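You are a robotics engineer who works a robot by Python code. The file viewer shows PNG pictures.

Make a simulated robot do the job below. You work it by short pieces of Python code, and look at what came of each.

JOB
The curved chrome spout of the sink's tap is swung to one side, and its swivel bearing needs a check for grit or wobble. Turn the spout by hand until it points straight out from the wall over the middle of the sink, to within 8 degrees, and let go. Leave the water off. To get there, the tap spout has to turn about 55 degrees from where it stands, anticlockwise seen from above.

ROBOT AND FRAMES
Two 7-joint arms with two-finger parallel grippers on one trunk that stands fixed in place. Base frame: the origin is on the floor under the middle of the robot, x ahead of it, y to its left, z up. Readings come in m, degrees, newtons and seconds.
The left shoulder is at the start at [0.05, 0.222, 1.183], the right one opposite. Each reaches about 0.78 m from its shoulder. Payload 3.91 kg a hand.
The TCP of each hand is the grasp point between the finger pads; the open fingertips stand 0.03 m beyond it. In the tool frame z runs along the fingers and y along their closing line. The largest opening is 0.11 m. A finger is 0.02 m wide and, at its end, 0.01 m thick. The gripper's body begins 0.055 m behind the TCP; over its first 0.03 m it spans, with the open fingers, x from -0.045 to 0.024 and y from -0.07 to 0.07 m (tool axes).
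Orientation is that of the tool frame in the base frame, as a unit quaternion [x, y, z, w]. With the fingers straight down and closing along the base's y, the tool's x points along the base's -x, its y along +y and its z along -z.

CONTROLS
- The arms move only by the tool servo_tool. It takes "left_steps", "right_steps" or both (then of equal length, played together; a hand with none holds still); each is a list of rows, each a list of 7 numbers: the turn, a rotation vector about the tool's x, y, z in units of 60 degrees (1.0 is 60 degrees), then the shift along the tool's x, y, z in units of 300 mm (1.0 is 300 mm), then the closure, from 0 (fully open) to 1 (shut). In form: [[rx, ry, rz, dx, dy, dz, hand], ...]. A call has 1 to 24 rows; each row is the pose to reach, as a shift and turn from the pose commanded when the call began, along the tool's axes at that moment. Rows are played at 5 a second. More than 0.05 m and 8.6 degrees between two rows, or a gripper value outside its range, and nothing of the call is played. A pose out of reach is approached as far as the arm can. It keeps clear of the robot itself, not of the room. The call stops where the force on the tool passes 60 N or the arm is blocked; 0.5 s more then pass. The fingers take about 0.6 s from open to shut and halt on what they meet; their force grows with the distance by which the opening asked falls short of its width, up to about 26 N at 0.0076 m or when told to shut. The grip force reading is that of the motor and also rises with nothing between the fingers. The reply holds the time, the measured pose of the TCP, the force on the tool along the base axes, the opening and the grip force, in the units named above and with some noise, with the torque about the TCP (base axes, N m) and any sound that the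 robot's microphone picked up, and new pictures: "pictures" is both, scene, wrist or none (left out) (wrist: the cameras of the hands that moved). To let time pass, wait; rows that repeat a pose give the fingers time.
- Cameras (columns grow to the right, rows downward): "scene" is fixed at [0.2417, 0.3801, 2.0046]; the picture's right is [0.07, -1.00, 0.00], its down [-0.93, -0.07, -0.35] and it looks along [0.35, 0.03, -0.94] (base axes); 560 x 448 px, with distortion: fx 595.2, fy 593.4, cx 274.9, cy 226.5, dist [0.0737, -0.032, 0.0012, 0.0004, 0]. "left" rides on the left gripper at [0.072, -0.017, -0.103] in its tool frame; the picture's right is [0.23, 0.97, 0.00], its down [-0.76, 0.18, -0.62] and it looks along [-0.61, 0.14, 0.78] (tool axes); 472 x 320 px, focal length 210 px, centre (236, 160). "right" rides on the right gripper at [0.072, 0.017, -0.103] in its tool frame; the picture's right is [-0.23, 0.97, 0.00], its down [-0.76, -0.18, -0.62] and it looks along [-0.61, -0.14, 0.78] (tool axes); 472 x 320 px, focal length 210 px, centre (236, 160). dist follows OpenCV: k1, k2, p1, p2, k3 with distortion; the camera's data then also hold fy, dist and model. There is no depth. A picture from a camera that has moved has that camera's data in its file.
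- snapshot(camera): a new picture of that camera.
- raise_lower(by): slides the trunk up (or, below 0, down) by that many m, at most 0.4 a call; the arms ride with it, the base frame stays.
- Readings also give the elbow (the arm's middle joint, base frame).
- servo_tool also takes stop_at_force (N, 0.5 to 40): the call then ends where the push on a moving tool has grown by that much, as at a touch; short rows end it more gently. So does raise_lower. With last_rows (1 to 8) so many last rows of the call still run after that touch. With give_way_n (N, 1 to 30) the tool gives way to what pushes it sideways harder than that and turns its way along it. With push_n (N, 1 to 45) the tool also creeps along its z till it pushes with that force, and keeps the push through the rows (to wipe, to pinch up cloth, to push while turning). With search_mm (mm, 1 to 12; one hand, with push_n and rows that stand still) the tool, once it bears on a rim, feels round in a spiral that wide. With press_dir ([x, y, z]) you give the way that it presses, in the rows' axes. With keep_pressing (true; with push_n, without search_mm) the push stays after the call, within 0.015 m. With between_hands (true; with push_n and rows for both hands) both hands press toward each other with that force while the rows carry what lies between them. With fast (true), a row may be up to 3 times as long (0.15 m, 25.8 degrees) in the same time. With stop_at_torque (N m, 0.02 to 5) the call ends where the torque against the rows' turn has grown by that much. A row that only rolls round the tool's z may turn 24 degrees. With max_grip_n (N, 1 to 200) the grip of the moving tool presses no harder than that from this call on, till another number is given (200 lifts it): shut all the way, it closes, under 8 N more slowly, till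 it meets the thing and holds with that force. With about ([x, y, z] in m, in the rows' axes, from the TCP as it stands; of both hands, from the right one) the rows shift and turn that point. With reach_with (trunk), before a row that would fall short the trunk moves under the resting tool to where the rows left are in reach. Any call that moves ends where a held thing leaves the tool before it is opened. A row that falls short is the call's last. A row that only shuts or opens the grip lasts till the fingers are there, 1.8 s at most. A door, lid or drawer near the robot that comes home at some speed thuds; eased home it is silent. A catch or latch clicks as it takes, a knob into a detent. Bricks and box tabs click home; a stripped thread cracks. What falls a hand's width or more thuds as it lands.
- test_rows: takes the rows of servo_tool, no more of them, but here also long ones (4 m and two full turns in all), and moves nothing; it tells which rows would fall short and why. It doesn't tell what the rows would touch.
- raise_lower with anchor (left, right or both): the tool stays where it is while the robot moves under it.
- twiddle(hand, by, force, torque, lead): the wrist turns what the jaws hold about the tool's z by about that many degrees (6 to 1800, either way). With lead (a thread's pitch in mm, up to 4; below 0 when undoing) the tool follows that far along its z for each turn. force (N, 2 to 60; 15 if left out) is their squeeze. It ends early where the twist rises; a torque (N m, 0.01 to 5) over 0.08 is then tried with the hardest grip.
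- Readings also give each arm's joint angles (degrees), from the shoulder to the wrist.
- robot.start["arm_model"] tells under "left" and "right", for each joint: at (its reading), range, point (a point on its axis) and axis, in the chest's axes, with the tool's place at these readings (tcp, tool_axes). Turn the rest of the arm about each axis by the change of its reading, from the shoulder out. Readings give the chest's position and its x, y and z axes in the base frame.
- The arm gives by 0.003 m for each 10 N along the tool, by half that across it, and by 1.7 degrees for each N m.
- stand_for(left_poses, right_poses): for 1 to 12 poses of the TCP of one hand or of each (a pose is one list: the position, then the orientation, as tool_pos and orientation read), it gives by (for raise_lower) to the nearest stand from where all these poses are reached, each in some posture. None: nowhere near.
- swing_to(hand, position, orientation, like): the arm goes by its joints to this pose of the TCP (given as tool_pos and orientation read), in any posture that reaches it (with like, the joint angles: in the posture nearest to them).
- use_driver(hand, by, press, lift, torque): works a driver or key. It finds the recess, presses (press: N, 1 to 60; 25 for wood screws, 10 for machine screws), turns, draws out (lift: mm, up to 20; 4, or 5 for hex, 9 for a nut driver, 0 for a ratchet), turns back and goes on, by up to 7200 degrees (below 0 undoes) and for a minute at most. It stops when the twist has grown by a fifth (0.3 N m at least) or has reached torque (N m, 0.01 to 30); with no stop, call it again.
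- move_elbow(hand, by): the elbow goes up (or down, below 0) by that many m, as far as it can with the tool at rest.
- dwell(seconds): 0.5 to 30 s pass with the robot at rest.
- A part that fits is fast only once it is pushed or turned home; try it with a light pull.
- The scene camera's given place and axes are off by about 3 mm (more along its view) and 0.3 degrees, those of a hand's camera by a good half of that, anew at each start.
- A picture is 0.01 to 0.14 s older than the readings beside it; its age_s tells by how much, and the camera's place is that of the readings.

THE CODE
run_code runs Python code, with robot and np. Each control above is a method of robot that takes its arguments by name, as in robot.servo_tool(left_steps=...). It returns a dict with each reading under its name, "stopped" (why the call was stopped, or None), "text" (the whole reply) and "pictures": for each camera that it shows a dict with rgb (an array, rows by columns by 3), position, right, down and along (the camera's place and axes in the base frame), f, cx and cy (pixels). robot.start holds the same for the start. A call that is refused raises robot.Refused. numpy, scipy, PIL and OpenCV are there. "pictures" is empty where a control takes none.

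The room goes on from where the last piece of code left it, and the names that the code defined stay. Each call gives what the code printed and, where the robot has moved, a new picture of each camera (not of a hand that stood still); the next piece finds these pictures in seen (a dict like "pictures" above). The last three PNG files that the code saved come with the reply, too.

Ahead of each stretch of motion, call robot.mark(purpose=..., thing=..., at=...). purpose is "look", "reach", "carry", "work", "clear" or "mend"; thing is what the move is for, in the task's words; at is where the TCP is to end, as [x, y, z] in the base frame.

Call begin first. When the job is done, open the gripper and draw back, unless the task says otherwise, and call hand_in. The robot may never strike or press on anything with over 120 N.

Request:
begin()

```text
The code runs in /workdir/runs/start0.
time: 0.0
left_tool_pos: [0.2704, 0.3015, 1.3743]
left_orientation: [0.0, 1.0, 0.0, 0.001]
left_ft_force: [0.4, 0.1, -0.2]
left_moment: [-0.02, -0.01, 0.0]
left_width: 0.1099
left_finger_force: 0.0
left_joint angles: [7.8, 142.8, 28.8, 88.6, -30.5, 115.2, -155.9]
left_elbow: [0.0355, 0.3925, 1.4286]
right_tool_pos: [0.3378, 0.0534, 1.3056]
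right_orientation: [0.0, 1.0, 0.001, 0.001]
right_ft_force: [0.7, 1.2, -0.1]
right_moment: [-0.01, 0.0, 0.01]
right_width: 0.1101
right_finger_force: 0.1
right_joint angles: [142.1, 0.6, -97.1, 68.8, -38.8, 102.7, -109.0]
right_elbow: [0.2337, -0.2049, 1.4137]
trunk travel left (down, up): [-0.425, 0.057]
chest position: [-0.0004, 0.0002, 1.1836]
chest axes: [[1.0, 0.0002, 0.0], [-0.0002, 1.0, 0.0], [0.0, 0.0, 1.0]]
at 0 s; pictures: scene, right, left
```

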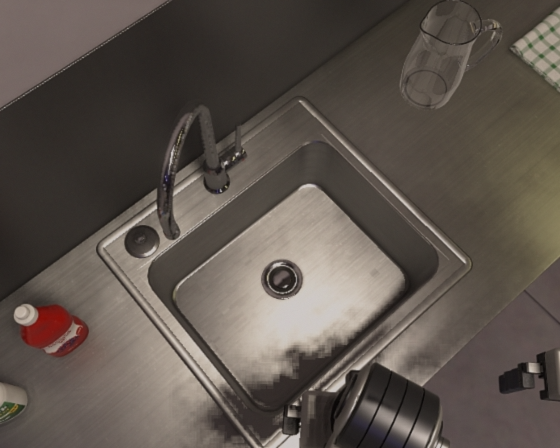

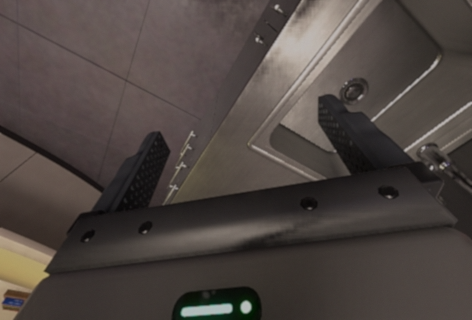

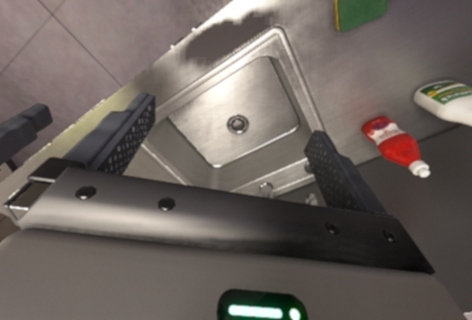

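```python
from PIL import Image
import cv2
print(robot.start.keys())
for k,v in robot.start['pictures'].items():
    print(k,{a:(b if a!='rgb' else b.shape) for a,b in v.items()})
print(robot.start['arm_model'])
P0=robot.start['pictures']
im=Image.fromarray(P0['scene']['rgb'])
im.resize((1680,1344),Image.LANCZOS).save('s.png')
im.crop((120,80,280,280)).resize((1120,1400),Image.LANCZOS).save('s2.png')
Image.fromarray(P0['right']['rgb']).resize((1416,960),Image.LANCZOS).save('r.png')
```

```text
dict_keys(['stopped', 'text', 'time', 'left_tool_pos', 'left_orientation', 'left_ft_force', 'left_moment', 'left_width', 'left_finger_force', 'left_joint angles', 'left_elbow', 'right_tool_pos', 'right_orientation', 'right_ft_force', 'right_moment', 'right_width', 'right_finger_force', 'right_joint angles', 'right_elbow', 'trunk travel left (down, up)', 'chest position', 'chest axes', 'pictures', 'arm_model'])
scene {'position': array([0.2417, 0.3801, 2.0046]), 'right': array([ 0.0721, -0.9974,  0.    ]), 'down': array([-0.9334, -0.0674, -0.3525]), 'along': array([ 0.3516,  0.0254, -0.9358]), 'f': 595.2, 'cx': 274.9, 'cy': 226.5, 'fy': 593.4, 'dist': array([ 0.0737, -0.032 ,  0.0012,  0.0004,  0.    ]), 'model': 'radial', 'age_s': 0.085, 'rgb': (448, 560, 3)}
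right {'position': array([0.2644, 0.071 , 1.4084]), 'right': array([2.287e-01, 9.735e-01, 7.000e-04]), 'down': array([ 0.7606, -0.179 ,  0.6241]), 'along': array([ 0.6077, -0.1422, -0.7814]), 'f': 209.7, 'cx': 236.0, 'cy': 160.0, 'age_s': 0.04, 'rgb': (320, 472, 3)}
left {'position': array([0.1964, 0.2819, 1.4765]), 'right': array([-0.229 ,  0.9734, -0.0012]), 'down': array([0.7595, 0.1795, 0.6253]), 'along': array([ 0.6089,  0.1424, -0.7804]), 'f': 209.7, 'cx': 236.0, 'cy': 160.0, 'age_s': 0.021, 'rgb': (320, 472, 3)}
{'left': {'at': [7.84, 142.82, 28.76, 88.62, -30.51, 115.16, -155.85], 'range': [[-66.0, 170.0], [-23.0, 147.0], [-147.0, 147.0], [2.0, 144.0], [-164.0, 164.0], [-115.0, 115.0], [-172.0, 172.0]], 'point': [[0.05, 0.1578, 0.0], [0.05, 0.2222, 0.0], [0.0403, 0.2762, 0.0705], [0.0342, 0.3944, 0.2431], [0.1078, 0.3727, 0.2979], [0.2695, 0.3005, 0.3815], [0.2696, 0.3005, 0.3265]], 'axis': [[0.0, -1.0, 0.0], [0.9906, 0.0, 0.1364], [0.1087, -0.6043, -0.7893], [0.5489, 0.6985, -0.4592], [-0.826, 0.3686, -0.4265], [0.4075, 0.9132, 0.0], [-0.0014, 0.0006, 1.0]], 'slides': [False, False, False, False, False, False, False], 'tcp': [0.2698, 0.3004, 0.1915], 'tool_axes': [[-1.0, -0.0017, -0.0014], [-0.0017, 1.0, -0.0006], [0.0014, -0.0006, -1.0]]}, 'right': {'at': [142.1, 0.58, -97.12, 68.83, -38.79, 102.68, -109.02], 'range': [[-66.0, 170.0], [-23.0, 147.0], [-147.0, 147.0], [2.0, 144.0], [-164.0, 164.0], [-115.0, 115.0], [-172.0, 172.0]], 'point': [[0.05, -0.1578, 0.0], [0.05, -0.2222, 0.0], [0.1048, -0.2231, 0.0704], [0.2349, -0.2054, 0.2335], [0.275, -0.1278, 0.2691], [0.3374, 0.0527, 0.3124], [0.3375, 0.0528, 0.2574]], 'axis': [[0.0, -1.0, 0.0], [0.7891, 0.0, -0.6143], [0.6142, -0.0101, 0.789], [-0.7822, 0.1239, 0.6105], [0.3188, 0.9216, 0.2214], [-0.945, 0.327, -0.0006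], [0.0012, 0.0016, -1.0]], 'slides': [False, False, False, False, False, False, False], 'tcp': [0.3376, 0.053, 0.1224], 'tool_axes': [[-1.0, 0.0012, -0.0012], [0.0012, 1.0, 0.0016], [0.0012, 0.0016, -1.0]]}}
at 0 s; pictures: s.png, s2.png, r.png
```

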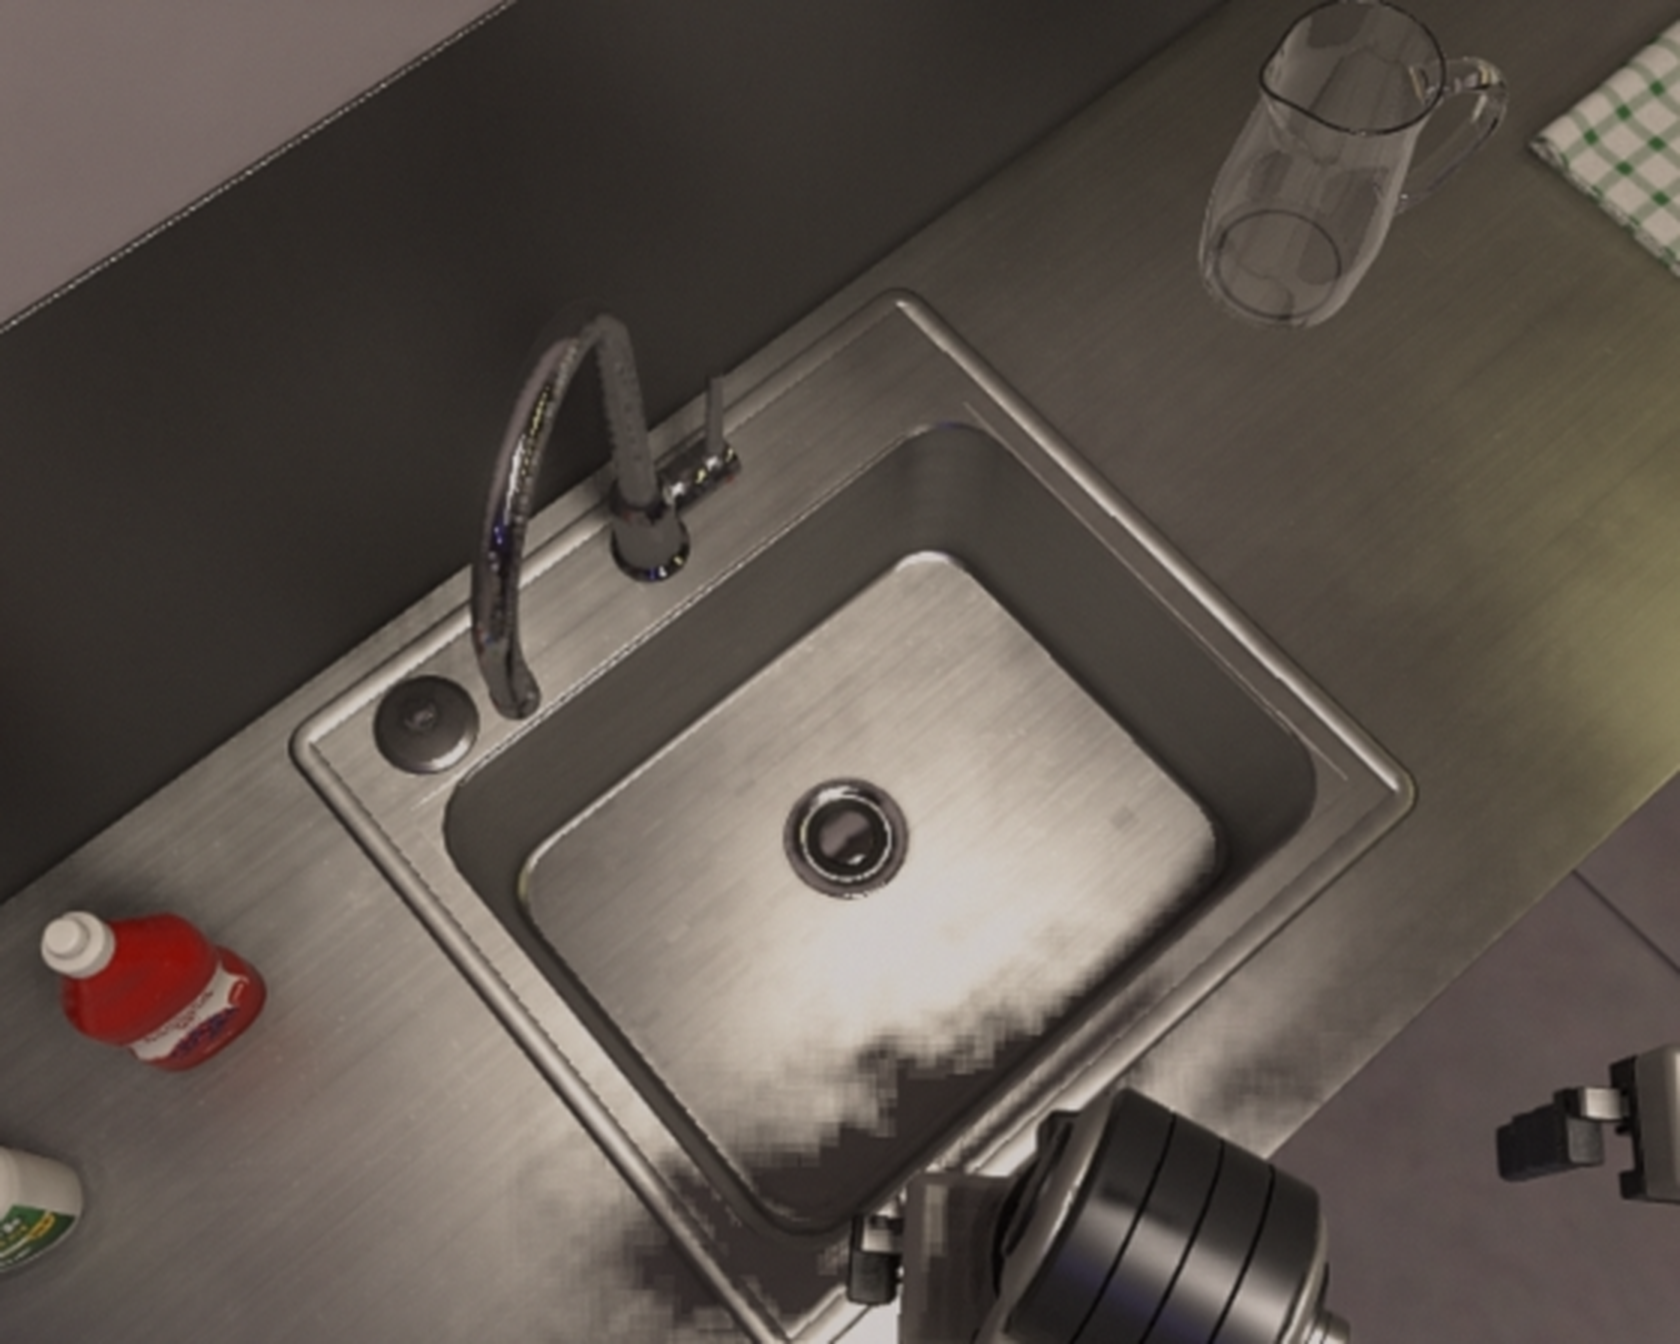

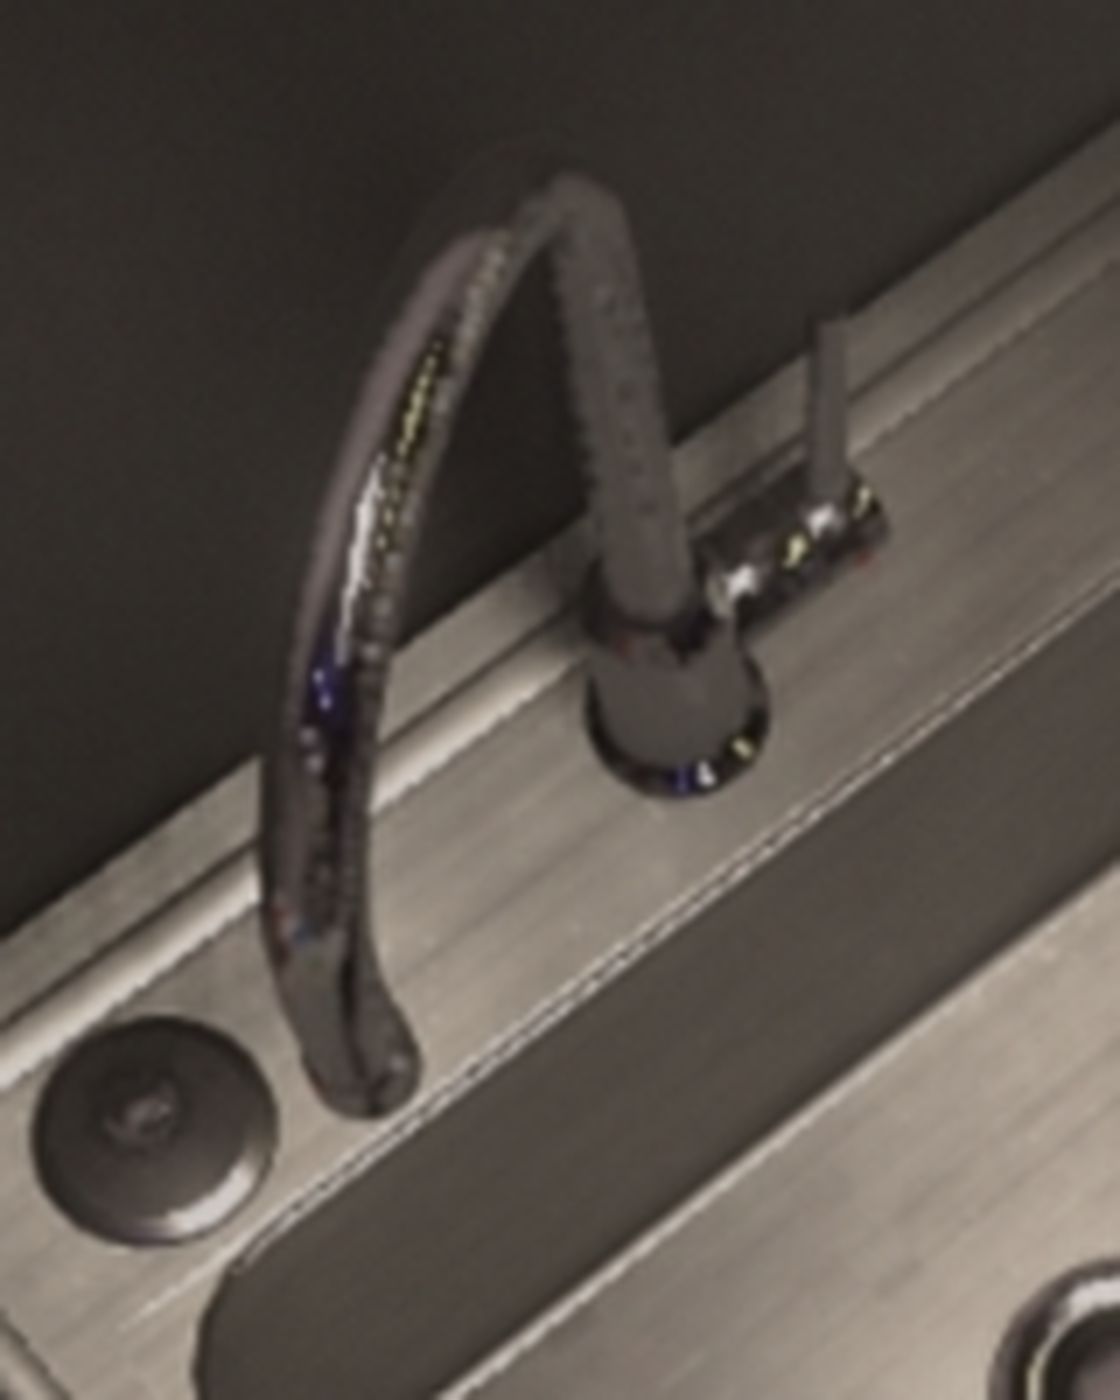

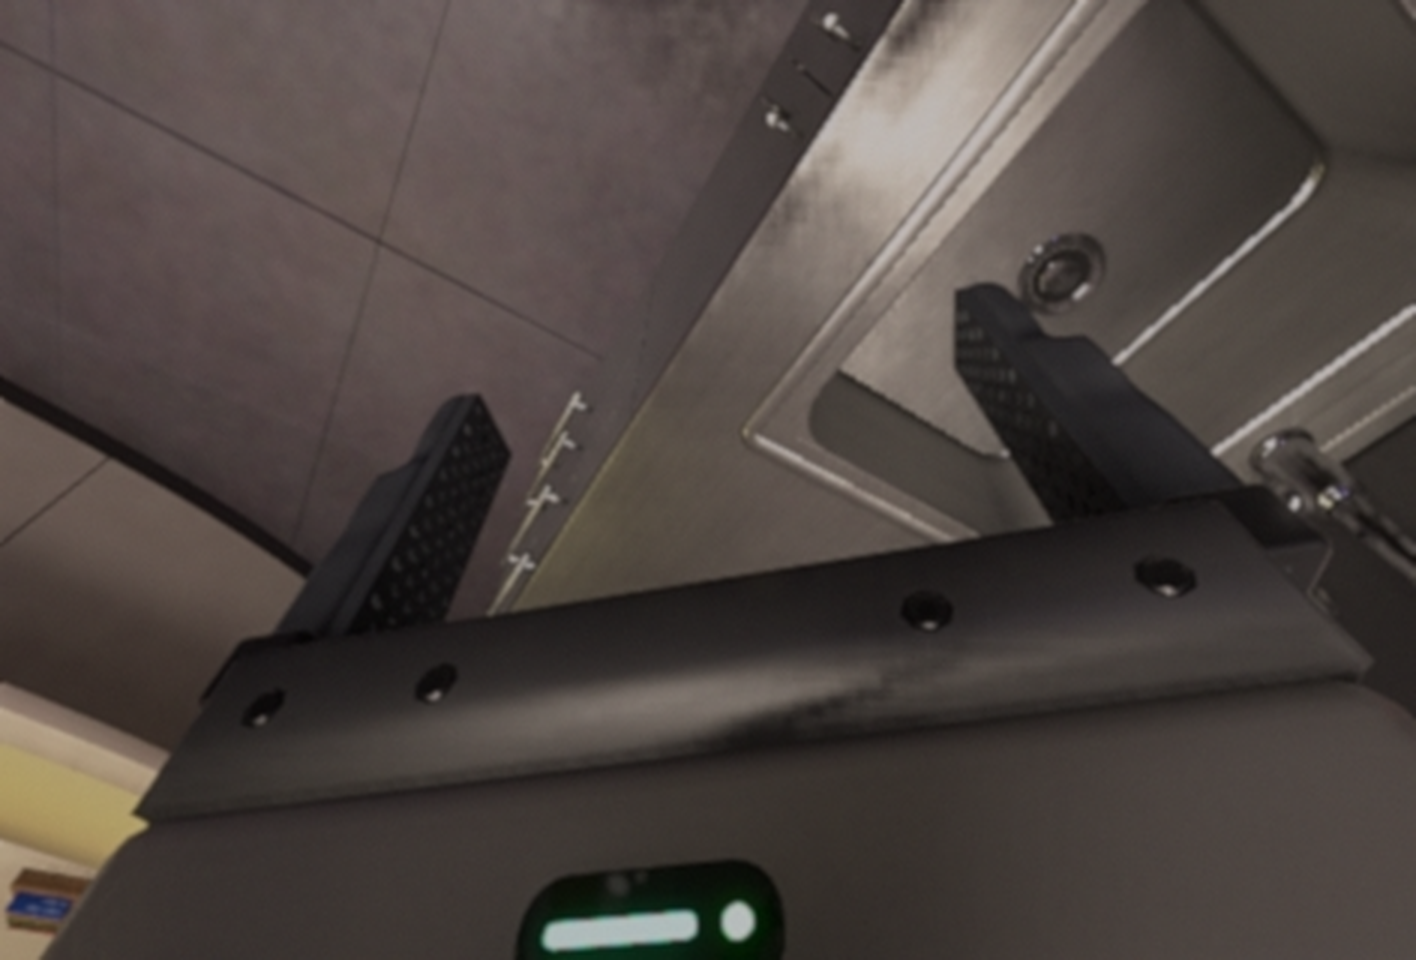

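```python
from scipy.spatial.transform import Rotation as Rot
def ray(c,u,v):
    if 'dist' in c:
        K=np.array([[c['f'],0,c['cx']],[0,c['fy'],c['cy']],[0,0,1]])
        x,y=cv2.undistortPoints(np.array([[[u,v]]],float),K,np.array(c['dist']))[0,0]
    else:
        x=(u-c['cx'])/c['f'];y=(v-c['cy'])/c['f']
    d=x*c['right']+y*c['down']+c['along']
    return np.array(c['position']),d/np.linalg.norm(d)
def proj(c,P):
    P=np.atleast_2d(P)-c['position']
    X=np.stack([P@c['right'],P@c['down'],P@c['along']],1)
    if 'dist' in c:
        K=np.array([[c['f'],0,c['cx']],[0,c['fy'],c['cy']],[0,0,1]])
        return cv2.projectPoints(X,np.zeros(3),np.zeros(3),K,np.array(c['dist']))[0][:,0]
    return np.stack([c['f']*X[:,0]/X[:,2]+c['cx'],c['f']*X[:,1]/X[:,2]+c['cy']],1)
def tri(rs):
    A=np.zeros((3,3));b=np.zeros(3)
    for o,d in rs:
        M=np.eye(3)-np.outer(d,d);A+=M;b+=M@o
    p=np.linalg.solve(A,b)
    return p,[round(float(np.linalg.norm(np.cross(p-o,d))),4) for o,d in rs]
def onz(c,u,v,z):
    o,d=ray(c,u,v);return o+d*(z-o[2])/d[2]
Image.fromarray(P0['left']['rgb']).resize((1888,1280),Image.LANCZOS).save('l.png')
Image.fromarray(P0['right']['rgb']).crop((372,110,472,220)).resize((1000,1100),Image.LANCZOS).save('r2.png')
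Image.fromarray(P0['left']['rgb']).crop((220,140,350,230)).resize((1300,900),Image.LANCZOS).save('l2.png')
```

```text
at 0 s; pictures: l.png, r2.png, l2.png
```

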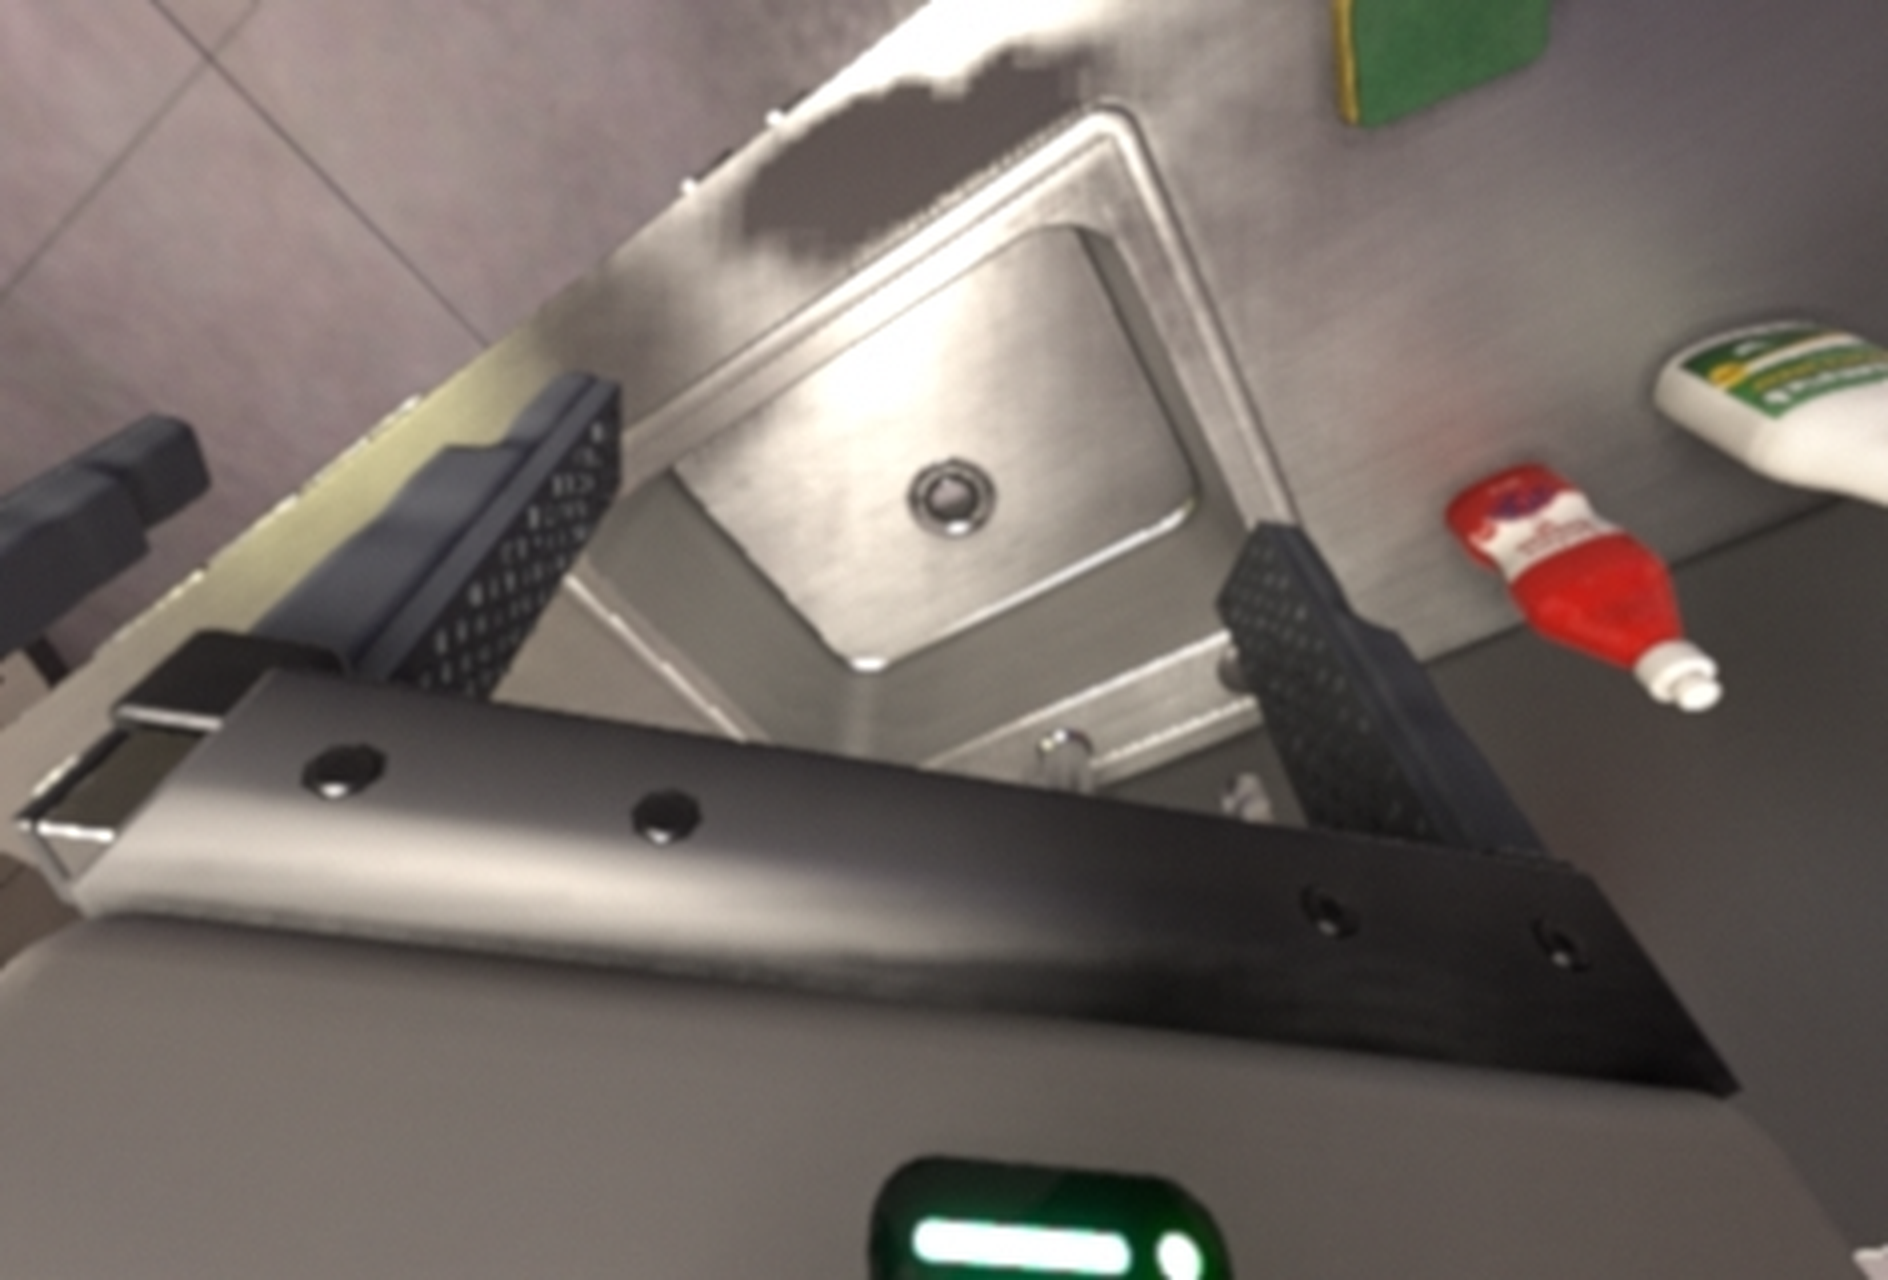

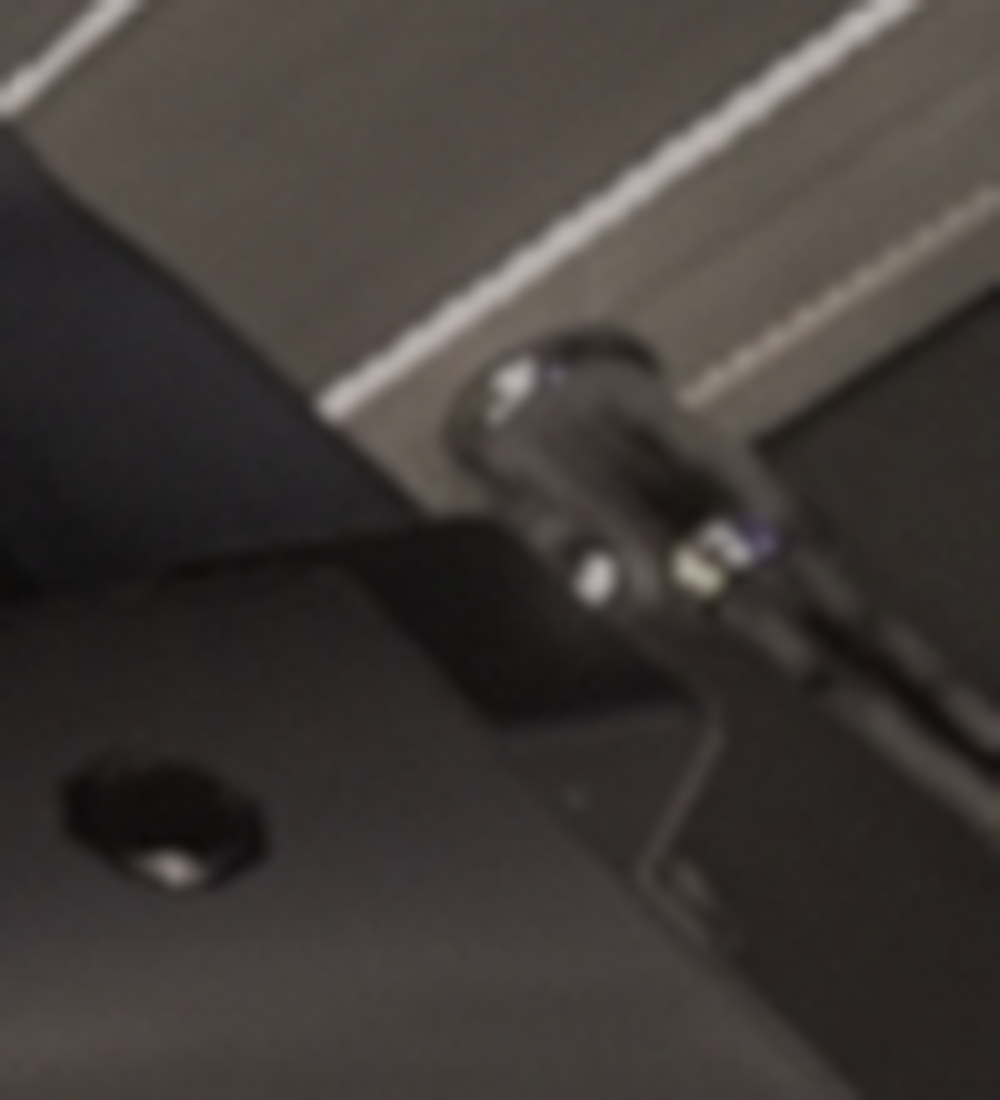

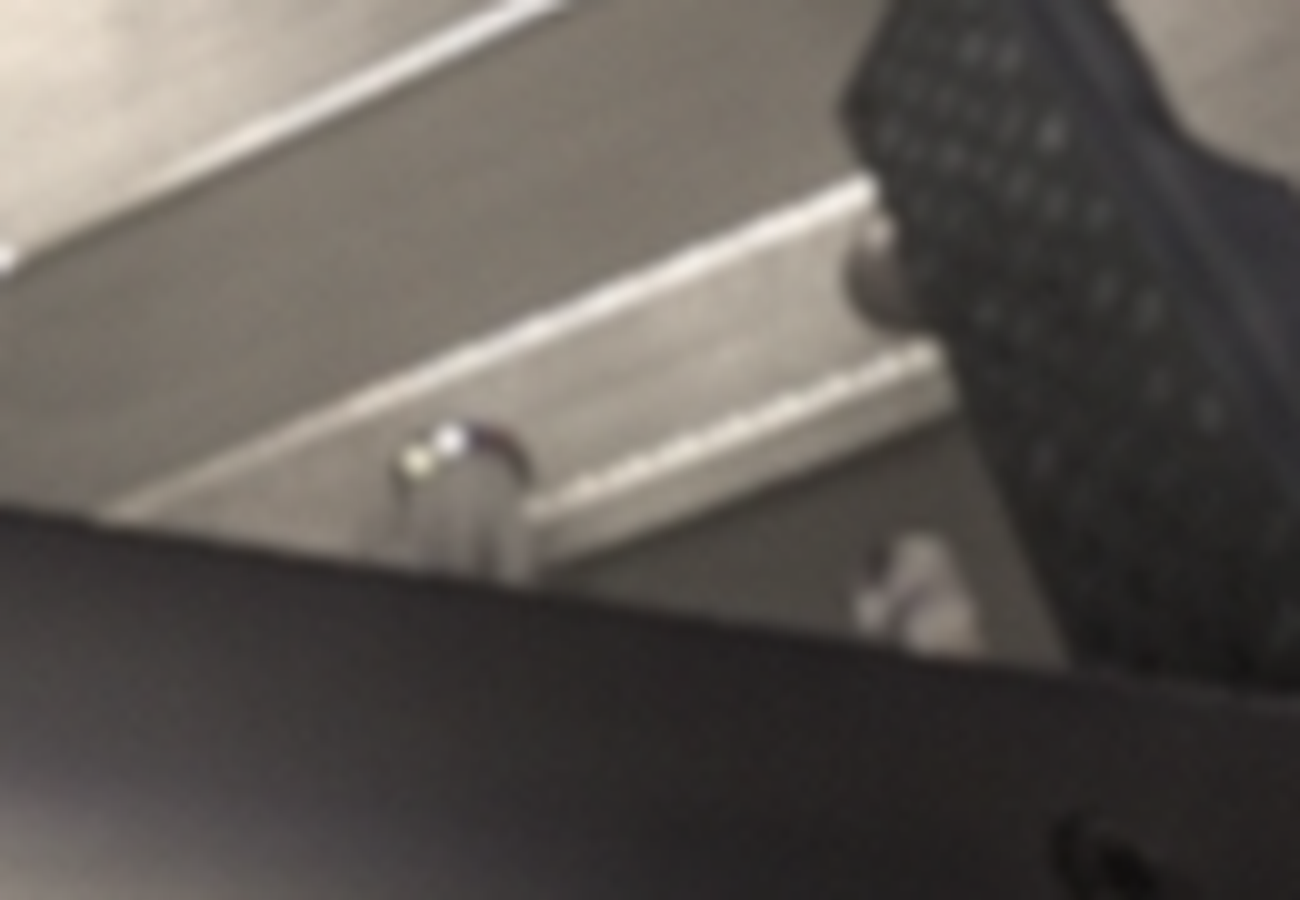

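```python
S,L,R=P0['scene'],P0['left'],P0['right']
def z(u,v,s,o=(0,0)): return (u/s+o[0]-.5,v/s+o[1]-.5)
print('drain',tri([ray(S,*z(846,838,3)),ray(L,*z(952,496,4)),ray(R,*z(1061,272,3))]))
print('foot',tri([ray(S,*z(677,712,7,(120,80))),ray(L,*z(462,485,10,(220,140))),ray(R,*z(555,425,10,(372,110)))]))
print('corner',tri([ray(S,*z(1415,795,3)),ray(R,*z(742,434,3))]))
print('tip',tri([ray(S,*z(368,1065,7,(120,80))),ray(L,*z(910,580,10,(220,140)))]))
print('cap',tri([ray(S,*z(64,936,3)),ray(L,*z(1698,692,4))]))
for zc in (0.88,0.9,0.92):
    c=[onz(S,*z(u,v,3),zc) for u,v in [(285,745),(897,283),(1425,795)]]
    print(zc,np.round(c,3),np.degrees(np.arctan2(*(c[1]-c[0])[1::-1])),np.degrees(np.arctan2(*(c[2]-c[1])[1::-1])))
```

```text
drain (array([0.598147  , 0.38749068, 0.72532046]), [0.0039, 0.0058, 0.0022])
foot (array([0.74309694, 0.53075337, 0.91492184]), [0.0048, 0.0035, 0.0029])
corner (array([0.60862661, 0.02504967, 0.89769111]), [0.0029, 0.0029])
tip (array([0.55743797, 0.56648543, 1.11156527]), [0.0011, 0.0011])
cap (array([0.41104548, 0.77113776, 1.1214053 ]), [0.0005, 0.0005])
0.88 [[0.593 0.764 0.88 ]
 [0.98  0.381 0.88 ]
 [0.613 0.016 0.88 ]] -44.700473293886816 -135.06154478129844
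0.9 [[0.587 0.757 0.9  ]
 [0.967 0.381 0.9  ]
 [0.606 0.022 0.9  ]] -44.70047329388681 -135.06154478129844
0.92 [[0.581 0.75  0.92 ]
 [0.953 0.381 0.92 ]
 [0.6   0.029 0.92 ]] -44.70047329388681 -135.06154478129844
at 0 s; pictures: none, as the robot has not moved
```

```python
cl=[(677,712),(655,600),(628,450),(600,300),(565,200),(520,190),(470,260),(415,350),(375,460),(350,580),(328,700),(315,820),(320,920),(345,1010),(365,1070)]
for zc in (0.905,0.915):
  foot=onz(S,*z(677,712,7,(120,80)),zc);print(foot)
  for ang in (168,170,172):
    a=np.radians(ang);u=np.array([np.cos(a),np.sin(a),0]);n=np.array([-u[1],u[0],0])
    out=[]
    for p in cl:
        o,d=ray(S,*z(*p,7,(120,80)))
        q=o+d*((foot-o)@n)/(d@n)
        out.append((round(float((q-foot)@u),3),round(float(q[2]),3)))
    print(ang,out)
```

```text
[0.74459289 0.53592458 0.905     ]
168 [(0.0, 0.905), (-0.001, 0.975), (-0.004, 1.055), (-0.006, 1.126), (-0.0, 1.18), (0.018, 1.213), (0.046, 1.227), (0.076, 1.239), (0.102, 1.237), (0.124, 1.224), (0.145, 1.209), (0.164, 1.188), (0.175, 1.158), (0.18, 1.116), (0.183, 1.082)]
170 [(0.0, 0.905), (-0.001, 0.975), (-0.005, 1.054), (-0.007, 1.125), (-0.0, 1.18), (0.02, 1.215), (0.049, 1.233), (0.08, 1.248), (0.107, 1.249), (0.13, 1.238), (0.151, 1.225), (0.171, 1.207), (0.183, 1.179), (0.188, 1.138), (0.19, 1.106)]
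172 [(0.0, 0.905), (-0.002, 0.974), (-0.005, 1.054), (-0.007, 1.124), (-0.0, 1.18), (0.021, 1.218), (0.052, 1.238), (0.085, 1.257), (0.113, 1.261), (0.136, 1.253), (0.159, 1.243), (0.178, 1.227), (0.191, 1.202), (0.196, 1.163), (0.198, 1.132)]
[0.74001947 0.53450748 0.915     ]
168 [(0.0, 0.915), (-0.001, 0.984), (-0.004, 1.064), (-0.006, 1.134), (-0.0, 1.188), (0.018, 1.22), (0.045, 1.234), (0.075, 1.246), (0.101, 1.244), (0.122, 1.231), (0.143, 1.216), (0.162, 1.195), (0.174, 1.166), (0.179, 1.124), (0.181, 1.091)]
170 [(0.0, 0.915), (-0.001, 0.984), (-0.005, 1.063), (-0.007, 1.133), (-0.0, 1.188), (0.019, 1.222), (0.048, 1.24), (0.079, 1.255), (0.106, 1.255), (0.128, 1.245), (0.15, 1.232), (0.169, 1.214), (0.181, 1.187), (0.186, 1.146), (0.188, 1.114)]
172 [(0.0, 0.915), (-0.002, 0.984), (-0.005, 1.062), (-0.007, 1.132), (-0.0, 1.188), (0.021, 1.225), (0.051, 1.245), (0.084, 1.264), (0.112, 1.268), (0.135, 1.26), (0.157, 1.25), (0.177, 1.234), (0.189, 1.21), (0.194, 1.171), (0.196, 1.14)]
at 0 s; pictures: none, as the robot has not moved
```

```python
from scipy.spatial.transform import Slerp
foot=np.array([0.742,0.534,0.0])
def U(a): a=np.radians(a);return np.array([np.cos(a),np.sin(a),0])
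Z=np.array([0,0,1.])
def gpose(a,tilt=25,rad=0.177,zz=1.194,back=0,flip=False):
    t=np.radians(tilt);u=U(a)
    tz=-(np.cos(t)*u+np.sin(t)*Z)
    tx=np.sin(t)*u-np.cos(t)*Z
    if flip: tx=-tx
    ty=np.cross(tz,tx)
    return foot+rad*u+zz*Z-back*tz,Rot.from_matrix(np.stack([tx,ty,tz],1))
def rows(cur,poses,g):
    p0,R0=cur;out=[]
    gs=g if np.ndim(g) else [g]*len(poses)
    for (p,Rr),gg in zip(poses,gs):
        out.append([*(np.degrees((R0.inv()*Rr).as_rotvec())/60),*(R0.inv().apply(p-p0)/0.3),gg])
    return [[float(x) for x in r] for r in out]
def line(a,b,n,ease=True):
    sl=Slerp([0,1],Rot.concatenate([a[1],b[1]]));o=[]
    for i in range(1,n+1):
        s=i/n
        if ease: s=0.5*s+0.5*(1-np.cos(np.pi*s))/2
        o.append((a[0]+(b[0]-a[0])*s,sl(min(s,1))))
    return o
def pose(r): return np.array(r['left_tool_pos']),Rot.from_quat(r['left_orientation'])
cur=pose(robot.start)
for tilt in (15,25,35):
    pre=gpose(170,tilt,back=0.09)
    path=line(cur,pre,12)+line(pre,gpose(170,tilt),2)+[gpose(a,tilt) for a in np.linspace(170,225,8)[1:]]+[gpose(225,tilt,back=0.1)]
    print(tilt,pre[0],robot.test_rows(left_steps=rows(cur,path,0.0))['text'])
```

```text
15 [0.48207642 0.57983154 1.21729371] left hand would fall short: row 8, 9, 10, 11, 12, 13, 14, 15 (row 8: joint 7 at its end (1 is at the shoulder); short by 0.039 m and 8.0 degrees; another posture of the arm reaches the last pose; with reach_with the robot looks for a place from which the rows are in reach)
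25 [0.48736052 0.57889981 1.23203564] left hand would fall short: row 7, 8, 9, 10, 11, 12, 13, 14, 15 (row 7: joint 7 at its end (1 is at the shoulder); short by 0.006 m and 1.0 degrees; another posture of the arm reaches the last pose; with reach_with the robot looks for a place from which the rows are in reach)
35 [0.49508537 0.57753771 1.24562188] left hand would fall short: row 7, 8, 9, 10, 11, 12, 13, 14, 15 (row 7: joint 7 at its end (1 is at the shoulder); short by 0.007 m and 1.0 degrees; another posture of the arm reaches the last pose; with reach_with the robot looks for a place from which the rows are in reach)
at 0 s; pictures: scene
```

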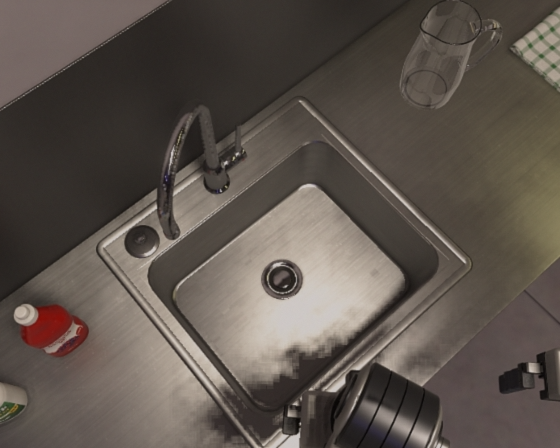

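```python
for tilt in (45,55):
    ph=np.radians(min(tilt,45));rad=0.093+0.093*np.cos(ph);zz=1.155+0.093*np.sin(ph)
    G=lambda a,b=0:gpose(a,tilt,rad,zz,back=b)
    pre=G(170,0.08)
    path=line(cur,pre,12)+line(pre,G(170),2)+[G(a) for a in np.linspace(170,225,8)[1:]]+[G(225,0.1)]
    print(tilt,pre[0],robot.test_rows(left_steps=rows(cur,path,0.0))['text'])
for tilt in (25,35,45):
    ph=np.radians(min(tilt,45));rad=0.093+0.093*np.cos(ph);zz=1.155+0.093*np.sin(ph)
    G=lambda a,b=0:gpose(a,tilt,rad,zz,back=b,flip=True)
    pre=G(170,0.08)
    print('rel',np.degrees((cur[1].inv()*pre[1]).as_rotvec()))
    path=line(cur,pre,12)+line(pre,G(170),2)+[G(a) for a in np.linspace(170,225,8)[1:]]+[G(225,0.1)]
    print('flip',tilt,pre[0],robot.test_rows(left_steps=rows(cur,path,0.0))['text'])

AM=robot.start['arm_model']['left'];chest=np.array(robot.start['chest position'])
def fk(q,AM=AM):
    Rr=Rot.identity();t=np.zeros(3);pts=[]
    for i in range(7):
        p=np.array(AM['point'][i]);ax=np.array(AM['axis'][i]);pts.append(Rr.apply(p)+t+chest)
        r=Rot.from_rotvec(ax/np.linalg.norm(ax)*np.radians(q[i]-AM['at'][i]))
        t=Rr.apply(p-r.apply(p))+t;Rr=Rr*r
    return Rr.apply(AM['tcp'])+t+chest,Rr*Rot.from_matrix(np.array(AM['tool_axes']).T),pts
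from scipy.optimize import least_squares
rg=np.array(AM['range'])
def ik(T,q0,w=2e-5):
    def f(q):
        p,Rr,_=fk(q);return np.r_[p-T[0],0.2*(T[1].inv()*Rr).as_rotvec(),w*(q-q0)]
    s=least_squares(f,np.clip(q0,rg[:,0]+.1,rg[:,1]-.1),bounds=(rg[:,0],rg[:,1]))
    return s.x,np.linalg.norm(s.fun[:6])
q0=np.array(AM['at'])
for flip in (False,True):
  for tilt in (25,45):
    ph=np.radians(tilt);rad=0.093+0.093*np.cos(ph);zz=1.155+0.093*np.sin(ph)
    G=lambda a,b=0:gpose(a,tilt,rad,zz,back=b,flip=flip)
    q=q0.copy();print(flip,tilt)
    for i,T in enumerate(line(cur,G(170,.08),6)+[G(170),G(190),G(210),G(225),G(225,.1)]):
        q,e=ik(T,q);print('  ',np.round(q),round(e,4),np.round(fk(q)[2][3],2))
```

```text
45 [0.52994187 0.57139157 1.27732947] left hand would fall short: row 7, 8, 9, 10, 11, 12, 13, 14, 15, 16 (row 7: joint 6, 7 at its end (1 is at the shoulder); short by 0.02 m and 2.0 degrees; another posture of the arm reaches the last pose; with reach_with the robot looks for a place from which the rows are in reach)
55 [0.540462   0.56953659 1.28629309] left hand would fall short: row 7, 8, 9, 10, 11, 12, 13, 14, 15, 16 (row 7: joint 6, 7 at its end (1 is at the shoulder); short by 0.036 m and 3.0 degrees; another posture of the arm reaches the last pose; with reach_with the robot looks for a place from which the rows are in reach)
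rel [  91.9403535     8.06903063 -144.6364209 ]
flip 25 [0.49600364 0.57737579 1.22811296] left hand would fall short: row 16 (row 16: joint 1 at its end (1 is at the shoulder); short by 0.019 m and 287.0 degrees; another posture of the arm reaches the last pose; with reach_with the robot looks for a place from which the rows are in reach)
rel [  78.80587361    6.92116043 -151.75499923]
flip 35 [0.51085252 0.57475754 1.25422872] left hand would fall short: row 16 (row 16: joint 1 at its end (1 is at the shoulder); short by 0.018 m and 295.0 degrees; another posture of the arm reaches the last pose; with reach_with the robot looks for a place from which the rows are in reach)
rel [  65.15512768    5.7279253  -157.74437665]
flip 45 [0.52994187 0.57139157 1.27732947] left hand would fall short: row 16 (row 16: the arm is stretched; short by 0.018 m and 309.0 degrees; another posture of the arm reaches the last pose; with reach_with the robot looks for a place from which the rows are in reach)
False 25
   [   9.  137.   27.   91.  -39.  108. -160.] 0.0 [0.03 0.42 1.41]
   [  11.  127.   23.   93.  -50.   98. -165.] 0.0 [0.03 0.46 1.37]
   [  13.  114.   20.   94.  -64.   87. -172.] 0.0 [0.04 0.49 1.31]
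   [ -66.   94.  109.   95.  -89.   86. -172.] 0.0203 [0.08 0.52 1.2 ]
   [ -66.   89.   98.   95.  -93.   63. -172.] 0.0456 [0.06 0.52 1.19]
   [ -66.   88.   89.   93.  -97.   47. -172.] 0.0594 [0.06 0.52 1.19]
   [ -34.  101.   38.   83.  -90.   28. -172.] 0.0534 [0.1  0.51 1.23]
   [ -34.  105.   39.   91. -111.   35. -143.] 0.0 [0.11 0.51 1.25]
   [ -43.  121.   43.   96. -132.   57. -100.] 0.0 [0.17 0.47 1.3 ]
   [ -51.  138.   46.   85. -127.   71.  -87.] 0.0 [0.24 0.41 1.32]
   [ -41.  138.   49.  101. -122.   85.  -82.] 0.0 [0.21 0.41 1.35]
False 45
   [   6.  139.   27.   88.  -38.  110. -161.] 0.0 [0.04 0.41 1.41]
   [   4.  133.   25.   85.  -46.  103. -169.] 0.0 [0.05 0.43 1.39]
   [ -19.  116.   57.   79.  -70.  105. -172.] 0.0001 [0.11 0.48 1.32]
   [ -54.  109.   99.   78.  -90.  102. -172.] 0.0298 [0.14 0.5  1.26]
   [ -45.  107.   80.   77.  -90.   82. -172.] 0.0571 [0.13 0.5  1.25]
   [ -40.  107.   66.   75.  -90.   68. -172.] 0.073 [0.12 0.5  1.26]
   [ -52.  111.   66.   71.  -90.   56. -172.] 0.0699 [0.15 0.49 1.25]
   [ -52.  118.   65.   67.  -88.   62. -166.] 0.0 [0.18 0.48 1.27]
   [ -52.  128.   61.   71. -102.   68. -131.] 0.0 [0.21 0.45 1.3 ]
   [ -56.  142.   60.   61. -104.   76. -115.] 0.0 [0.26 0.39 1.31]
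   [ -45.  142.   62.   71. -101.   87. -111.] 0.0 [0.23 0.39 1.35]
True 25
   [   7.  138.   21.   85.  -28.  111. -146.] 0.0 [0.04 0.42 1.41]
   [   6.  131.   12.   79.  -24.  103. -130.] 0.0 [0.05 0.44 1.38]
   [   7.  124.    1.   74.  -19.   89. -111.] 0.0 [0.05 0.47 1.35]
   [ 10. 119. -10.  74. -14.  69. -92.] 0.0 [0.05 0.48 1.33]
   [  8. 118. -17.  75.  -7.  49. -76.] 0.0 [0.05 0.49 1.32]
   [  1. 120. -17.  75.  -2.  36. -64.] 0.0 [0.07 0.48 1.33]
   [-27. 121.   2.  64.   6.  33. -69.] 0.0 [0.14 0.48 1.31]
   [-18. 138. -11.  91.  19.  -2. -57.] 0.0 [0.14 0.42 1.39]
   [-27. 147.   5.  96.  56. -34. -75.] 0.0 [0.18 0.38 1.4 ]
   [-42. 147.  29.  85.  62. -61. -80.] 0.0 [0.23 0.38 1.36]
   [-32. 147.  34. 101.  66. -75. -77.] 0.0 [0.2  0.38 1.39]
True 45
   [   5.  141.   22.   83.  -29.  111. -145.] 0.0 [0.05 0.41 1.42]
   [   1.  138.   13.   75.  -26.  105. -129.] 0.0 [0.06 0.42 1.41]
   [  -4.  135.    6.   65.  -20.   95. -108.] 0.0 [0.09 0.43 1.39]
   [-11. 133.   1.  57. -14.  82. -85.] 0.0 [0.11 0.44 1.38]
   [-19. 134.  -2.  51.  -9.  70. -64.] 0.0 [0.14 0.44 1.37]
   [-27. 136.  -3.  44.  -5.  64. -48.] 0.0 [0.16 0.43 1.36]
   [-44. 137.   4.  36.   0.  60. -50.] 0.0 [0.21 0.42 1.33]
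   [-28. 147.  -7.  67. -15.  34. -14.] 0.0 [0.18 0.39 1.39]
   [-32. 147.  14.  71. -67.  44.  46.] 0.0 [0.2  0.38 1.39]
   [-48. 147.  41.  61. -90.  67.  66.] 0.0 [0.25 0.37 1.34]
   [-37. 147.  45.  71. -89.  79.  69.] 0.0 [0.22 0.37 1.38]
at 0 s; pictures: scene
```

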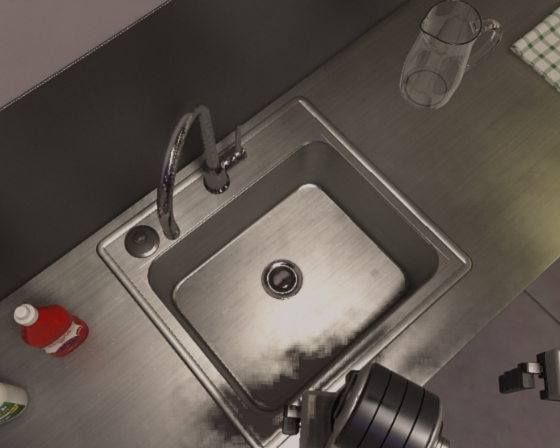

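```python
def rows(cur,poses,g):
    p0,R0=cur;out=[];prev=np.zeros(3)
    gs=g if np.ndim(g) else [g]*len(poses)
    for (p,Rr),gg in zip(poses,gs):
        v=np.degrees((R0.inv()*Rr).as_rotvec());n=np.linalg.norm(v)
        if n>1e-6:
            w=v*(n-360)/n
            if np.linalg.norm(w-prev)<np.linalg.norm(v-prev): v=w
        prev=v
        out.append([*(v/60),*(R0.inv().apply(p-p0)/0.3),gg])
    return [[float(x) for x in r] for r in out]
G=lambda a,b=0:gpose(a,25,0.177,1.194,back=b,flip=True)
pre=G(170,0.10)
path=line(cur,pre,12)+line(pre,G(170),2)+[G(a) for a in np.linspace(170,225,8)[1:]]+[G(225,0.06),G(225,0.12)]
print(robot.test_rows(left_steps=rows(cur,path,0.0))['text'])
# the real approach: 24 rows, short ramps at both ends
w=np.ones(24);w[:2]=[.4,.75];w[-3:]=[.8,.55,.3];s=np.cumsum(w)/w.sum()
sl=Slerp([0,1],Rot.concatenate([cur[1],pre[1]]))
ctrl=0.5*(cur[0]+pre[0])+np.array([-0.035,0.04,0.005])
app=[((1-t)**2*cur[0]+2*t*(1-t)*ctrl+t*t*pre[0],sl(min(t,1))) for t in s]
rr=rows(cur,app,list(0.3*s))
d=np.diff(np.array([[0]*7]+rr),axis=0)
print(np.linalg.norm(d[:,:3],axis=1).max()*60,np.linalg.norm(d[:,3:6],axis=1).max()*.3)
print(robot.test_rows(left_steps=rr)['text'])
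# clearance of fingertips, body and camera to the spout model
def spout(a,foot=foot):
    u=U(a);pts=[foot+Z*h for h in np.linspace(.91,1.155,12)]
    pts+=[foot+u*(0.093-0.093*np.cos(t))+Z*(1.155+0.093*np.sin(t)) for t in np.linspace(0,np.pi,25)]
    pts+=[foot+u*.187+Z*h for h in np.linspace(1.155,1.105,4)]
    return np.array(pts)
hp=np.array([[0,.065,.03],[0,-.065,.03],[-.045,.07,-.055],[-.045,-.07,-.055],[.024,.07,-.055],[.024,-.07,-.055],[.09,-.017,-.1]])
print([round(float(np.min(np.linalg.norm((p+Rr.apply(hp))[:,None]-spout(170)[None],axis=2))),3) for p,Rr in app])
```

```text
every row is in reach
7.870392990442281 0.018302080156687706
every row is in reach
[0.383, 0.372, 0.358, 0.345, 0.335, 0.327, 0.315, 0.293, 0.272, 0.254, 0.237, 0.219, 0.197, 0.176, 0.156, 0.138, 0.123, 0.11, 0.101, 0.095, 0.093, 0.093, 0.095, 0.095]
at 0 s; pictures: scene
```

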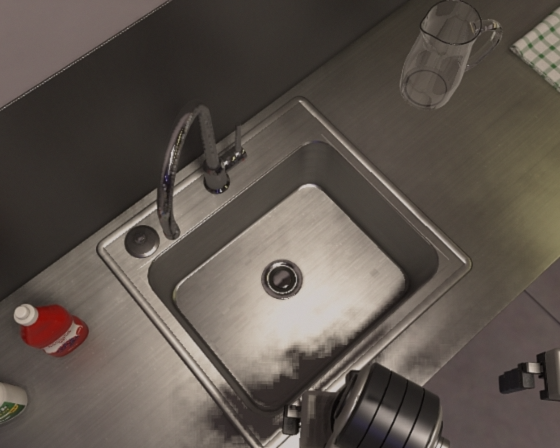

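```python
robot.mark(purpose="reach",thing="tap spout",at=[float(x) for x in G(170)[0]])
r=robot.servo_tool(left_steps=rr,pictures="both")
print(r['text']);cmd=pre
P1=r['pictures']
def overlay(c,pts,name,s=3):
    im=cv2.resize(c['rgb'],None,fx=s,fy=s,interpolation=cv2.INTER_CUBIC).copy()
    for u,v in proj(c,pts):
        if abs(u)<2000 and abs(v)<2000: cv2.circle(im,(int((u+.5)*s),int((v+.5)*s)),2,(0,255,0),-1)
    Image.fromarray(im).save(name)
overlay(P1['left'],spout(170),'l.png',4)
overlay(P1['scene'],spout(170),'s.png',3)
```

```text
time: 5.5
left_tool_pos: [0.4773, 0.578, 1.2357]
left_orientation: [0.841, -0.073, 0.534, 0.045]
left_ft_force: [-1.7, -0.4, 1.2]
left_moment: [0.02, 0.01, -0.02]
left_width: 0.0776
left_finger_force: 0.0
left_joint angles: [10.7, 117.1, -20.0, 77.0, -13.9, 37.9, -55.8]
left_elbow: [0.043, 0.489, 1.3154]
right_tool_pos: [0.3378, 0.0534, 1.3056]
right_orientation: [0.0, 1.0, 0.001, 0.001]
right_ft_force: [-0.9, 0.1, -0.6]
right_moment: [0.0, -0.03, 0.0]
right_width: 0.1101
right_finger_force: 0.1
right_joint angles: [142.1, 0.5, -97.1, 68.7, -38.8, 102.8, -109.1]
right_elbow: [0.2337, -0.2049, 1.4137]
left joints allow a turn about the tool's z of: [140.0, -270.0]
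trunk travel left (down, up): [-0.425, 0.057]
chest position: [-0.0004, 0.0001, 1.1831]
chest axes: [[1.0, 0.0, 0.0], [0.0, 1.0, 0.0001], [0.0, -0.0001, 1.0]]
at 5 s; pictures: scene, left, l.png, s.png
```

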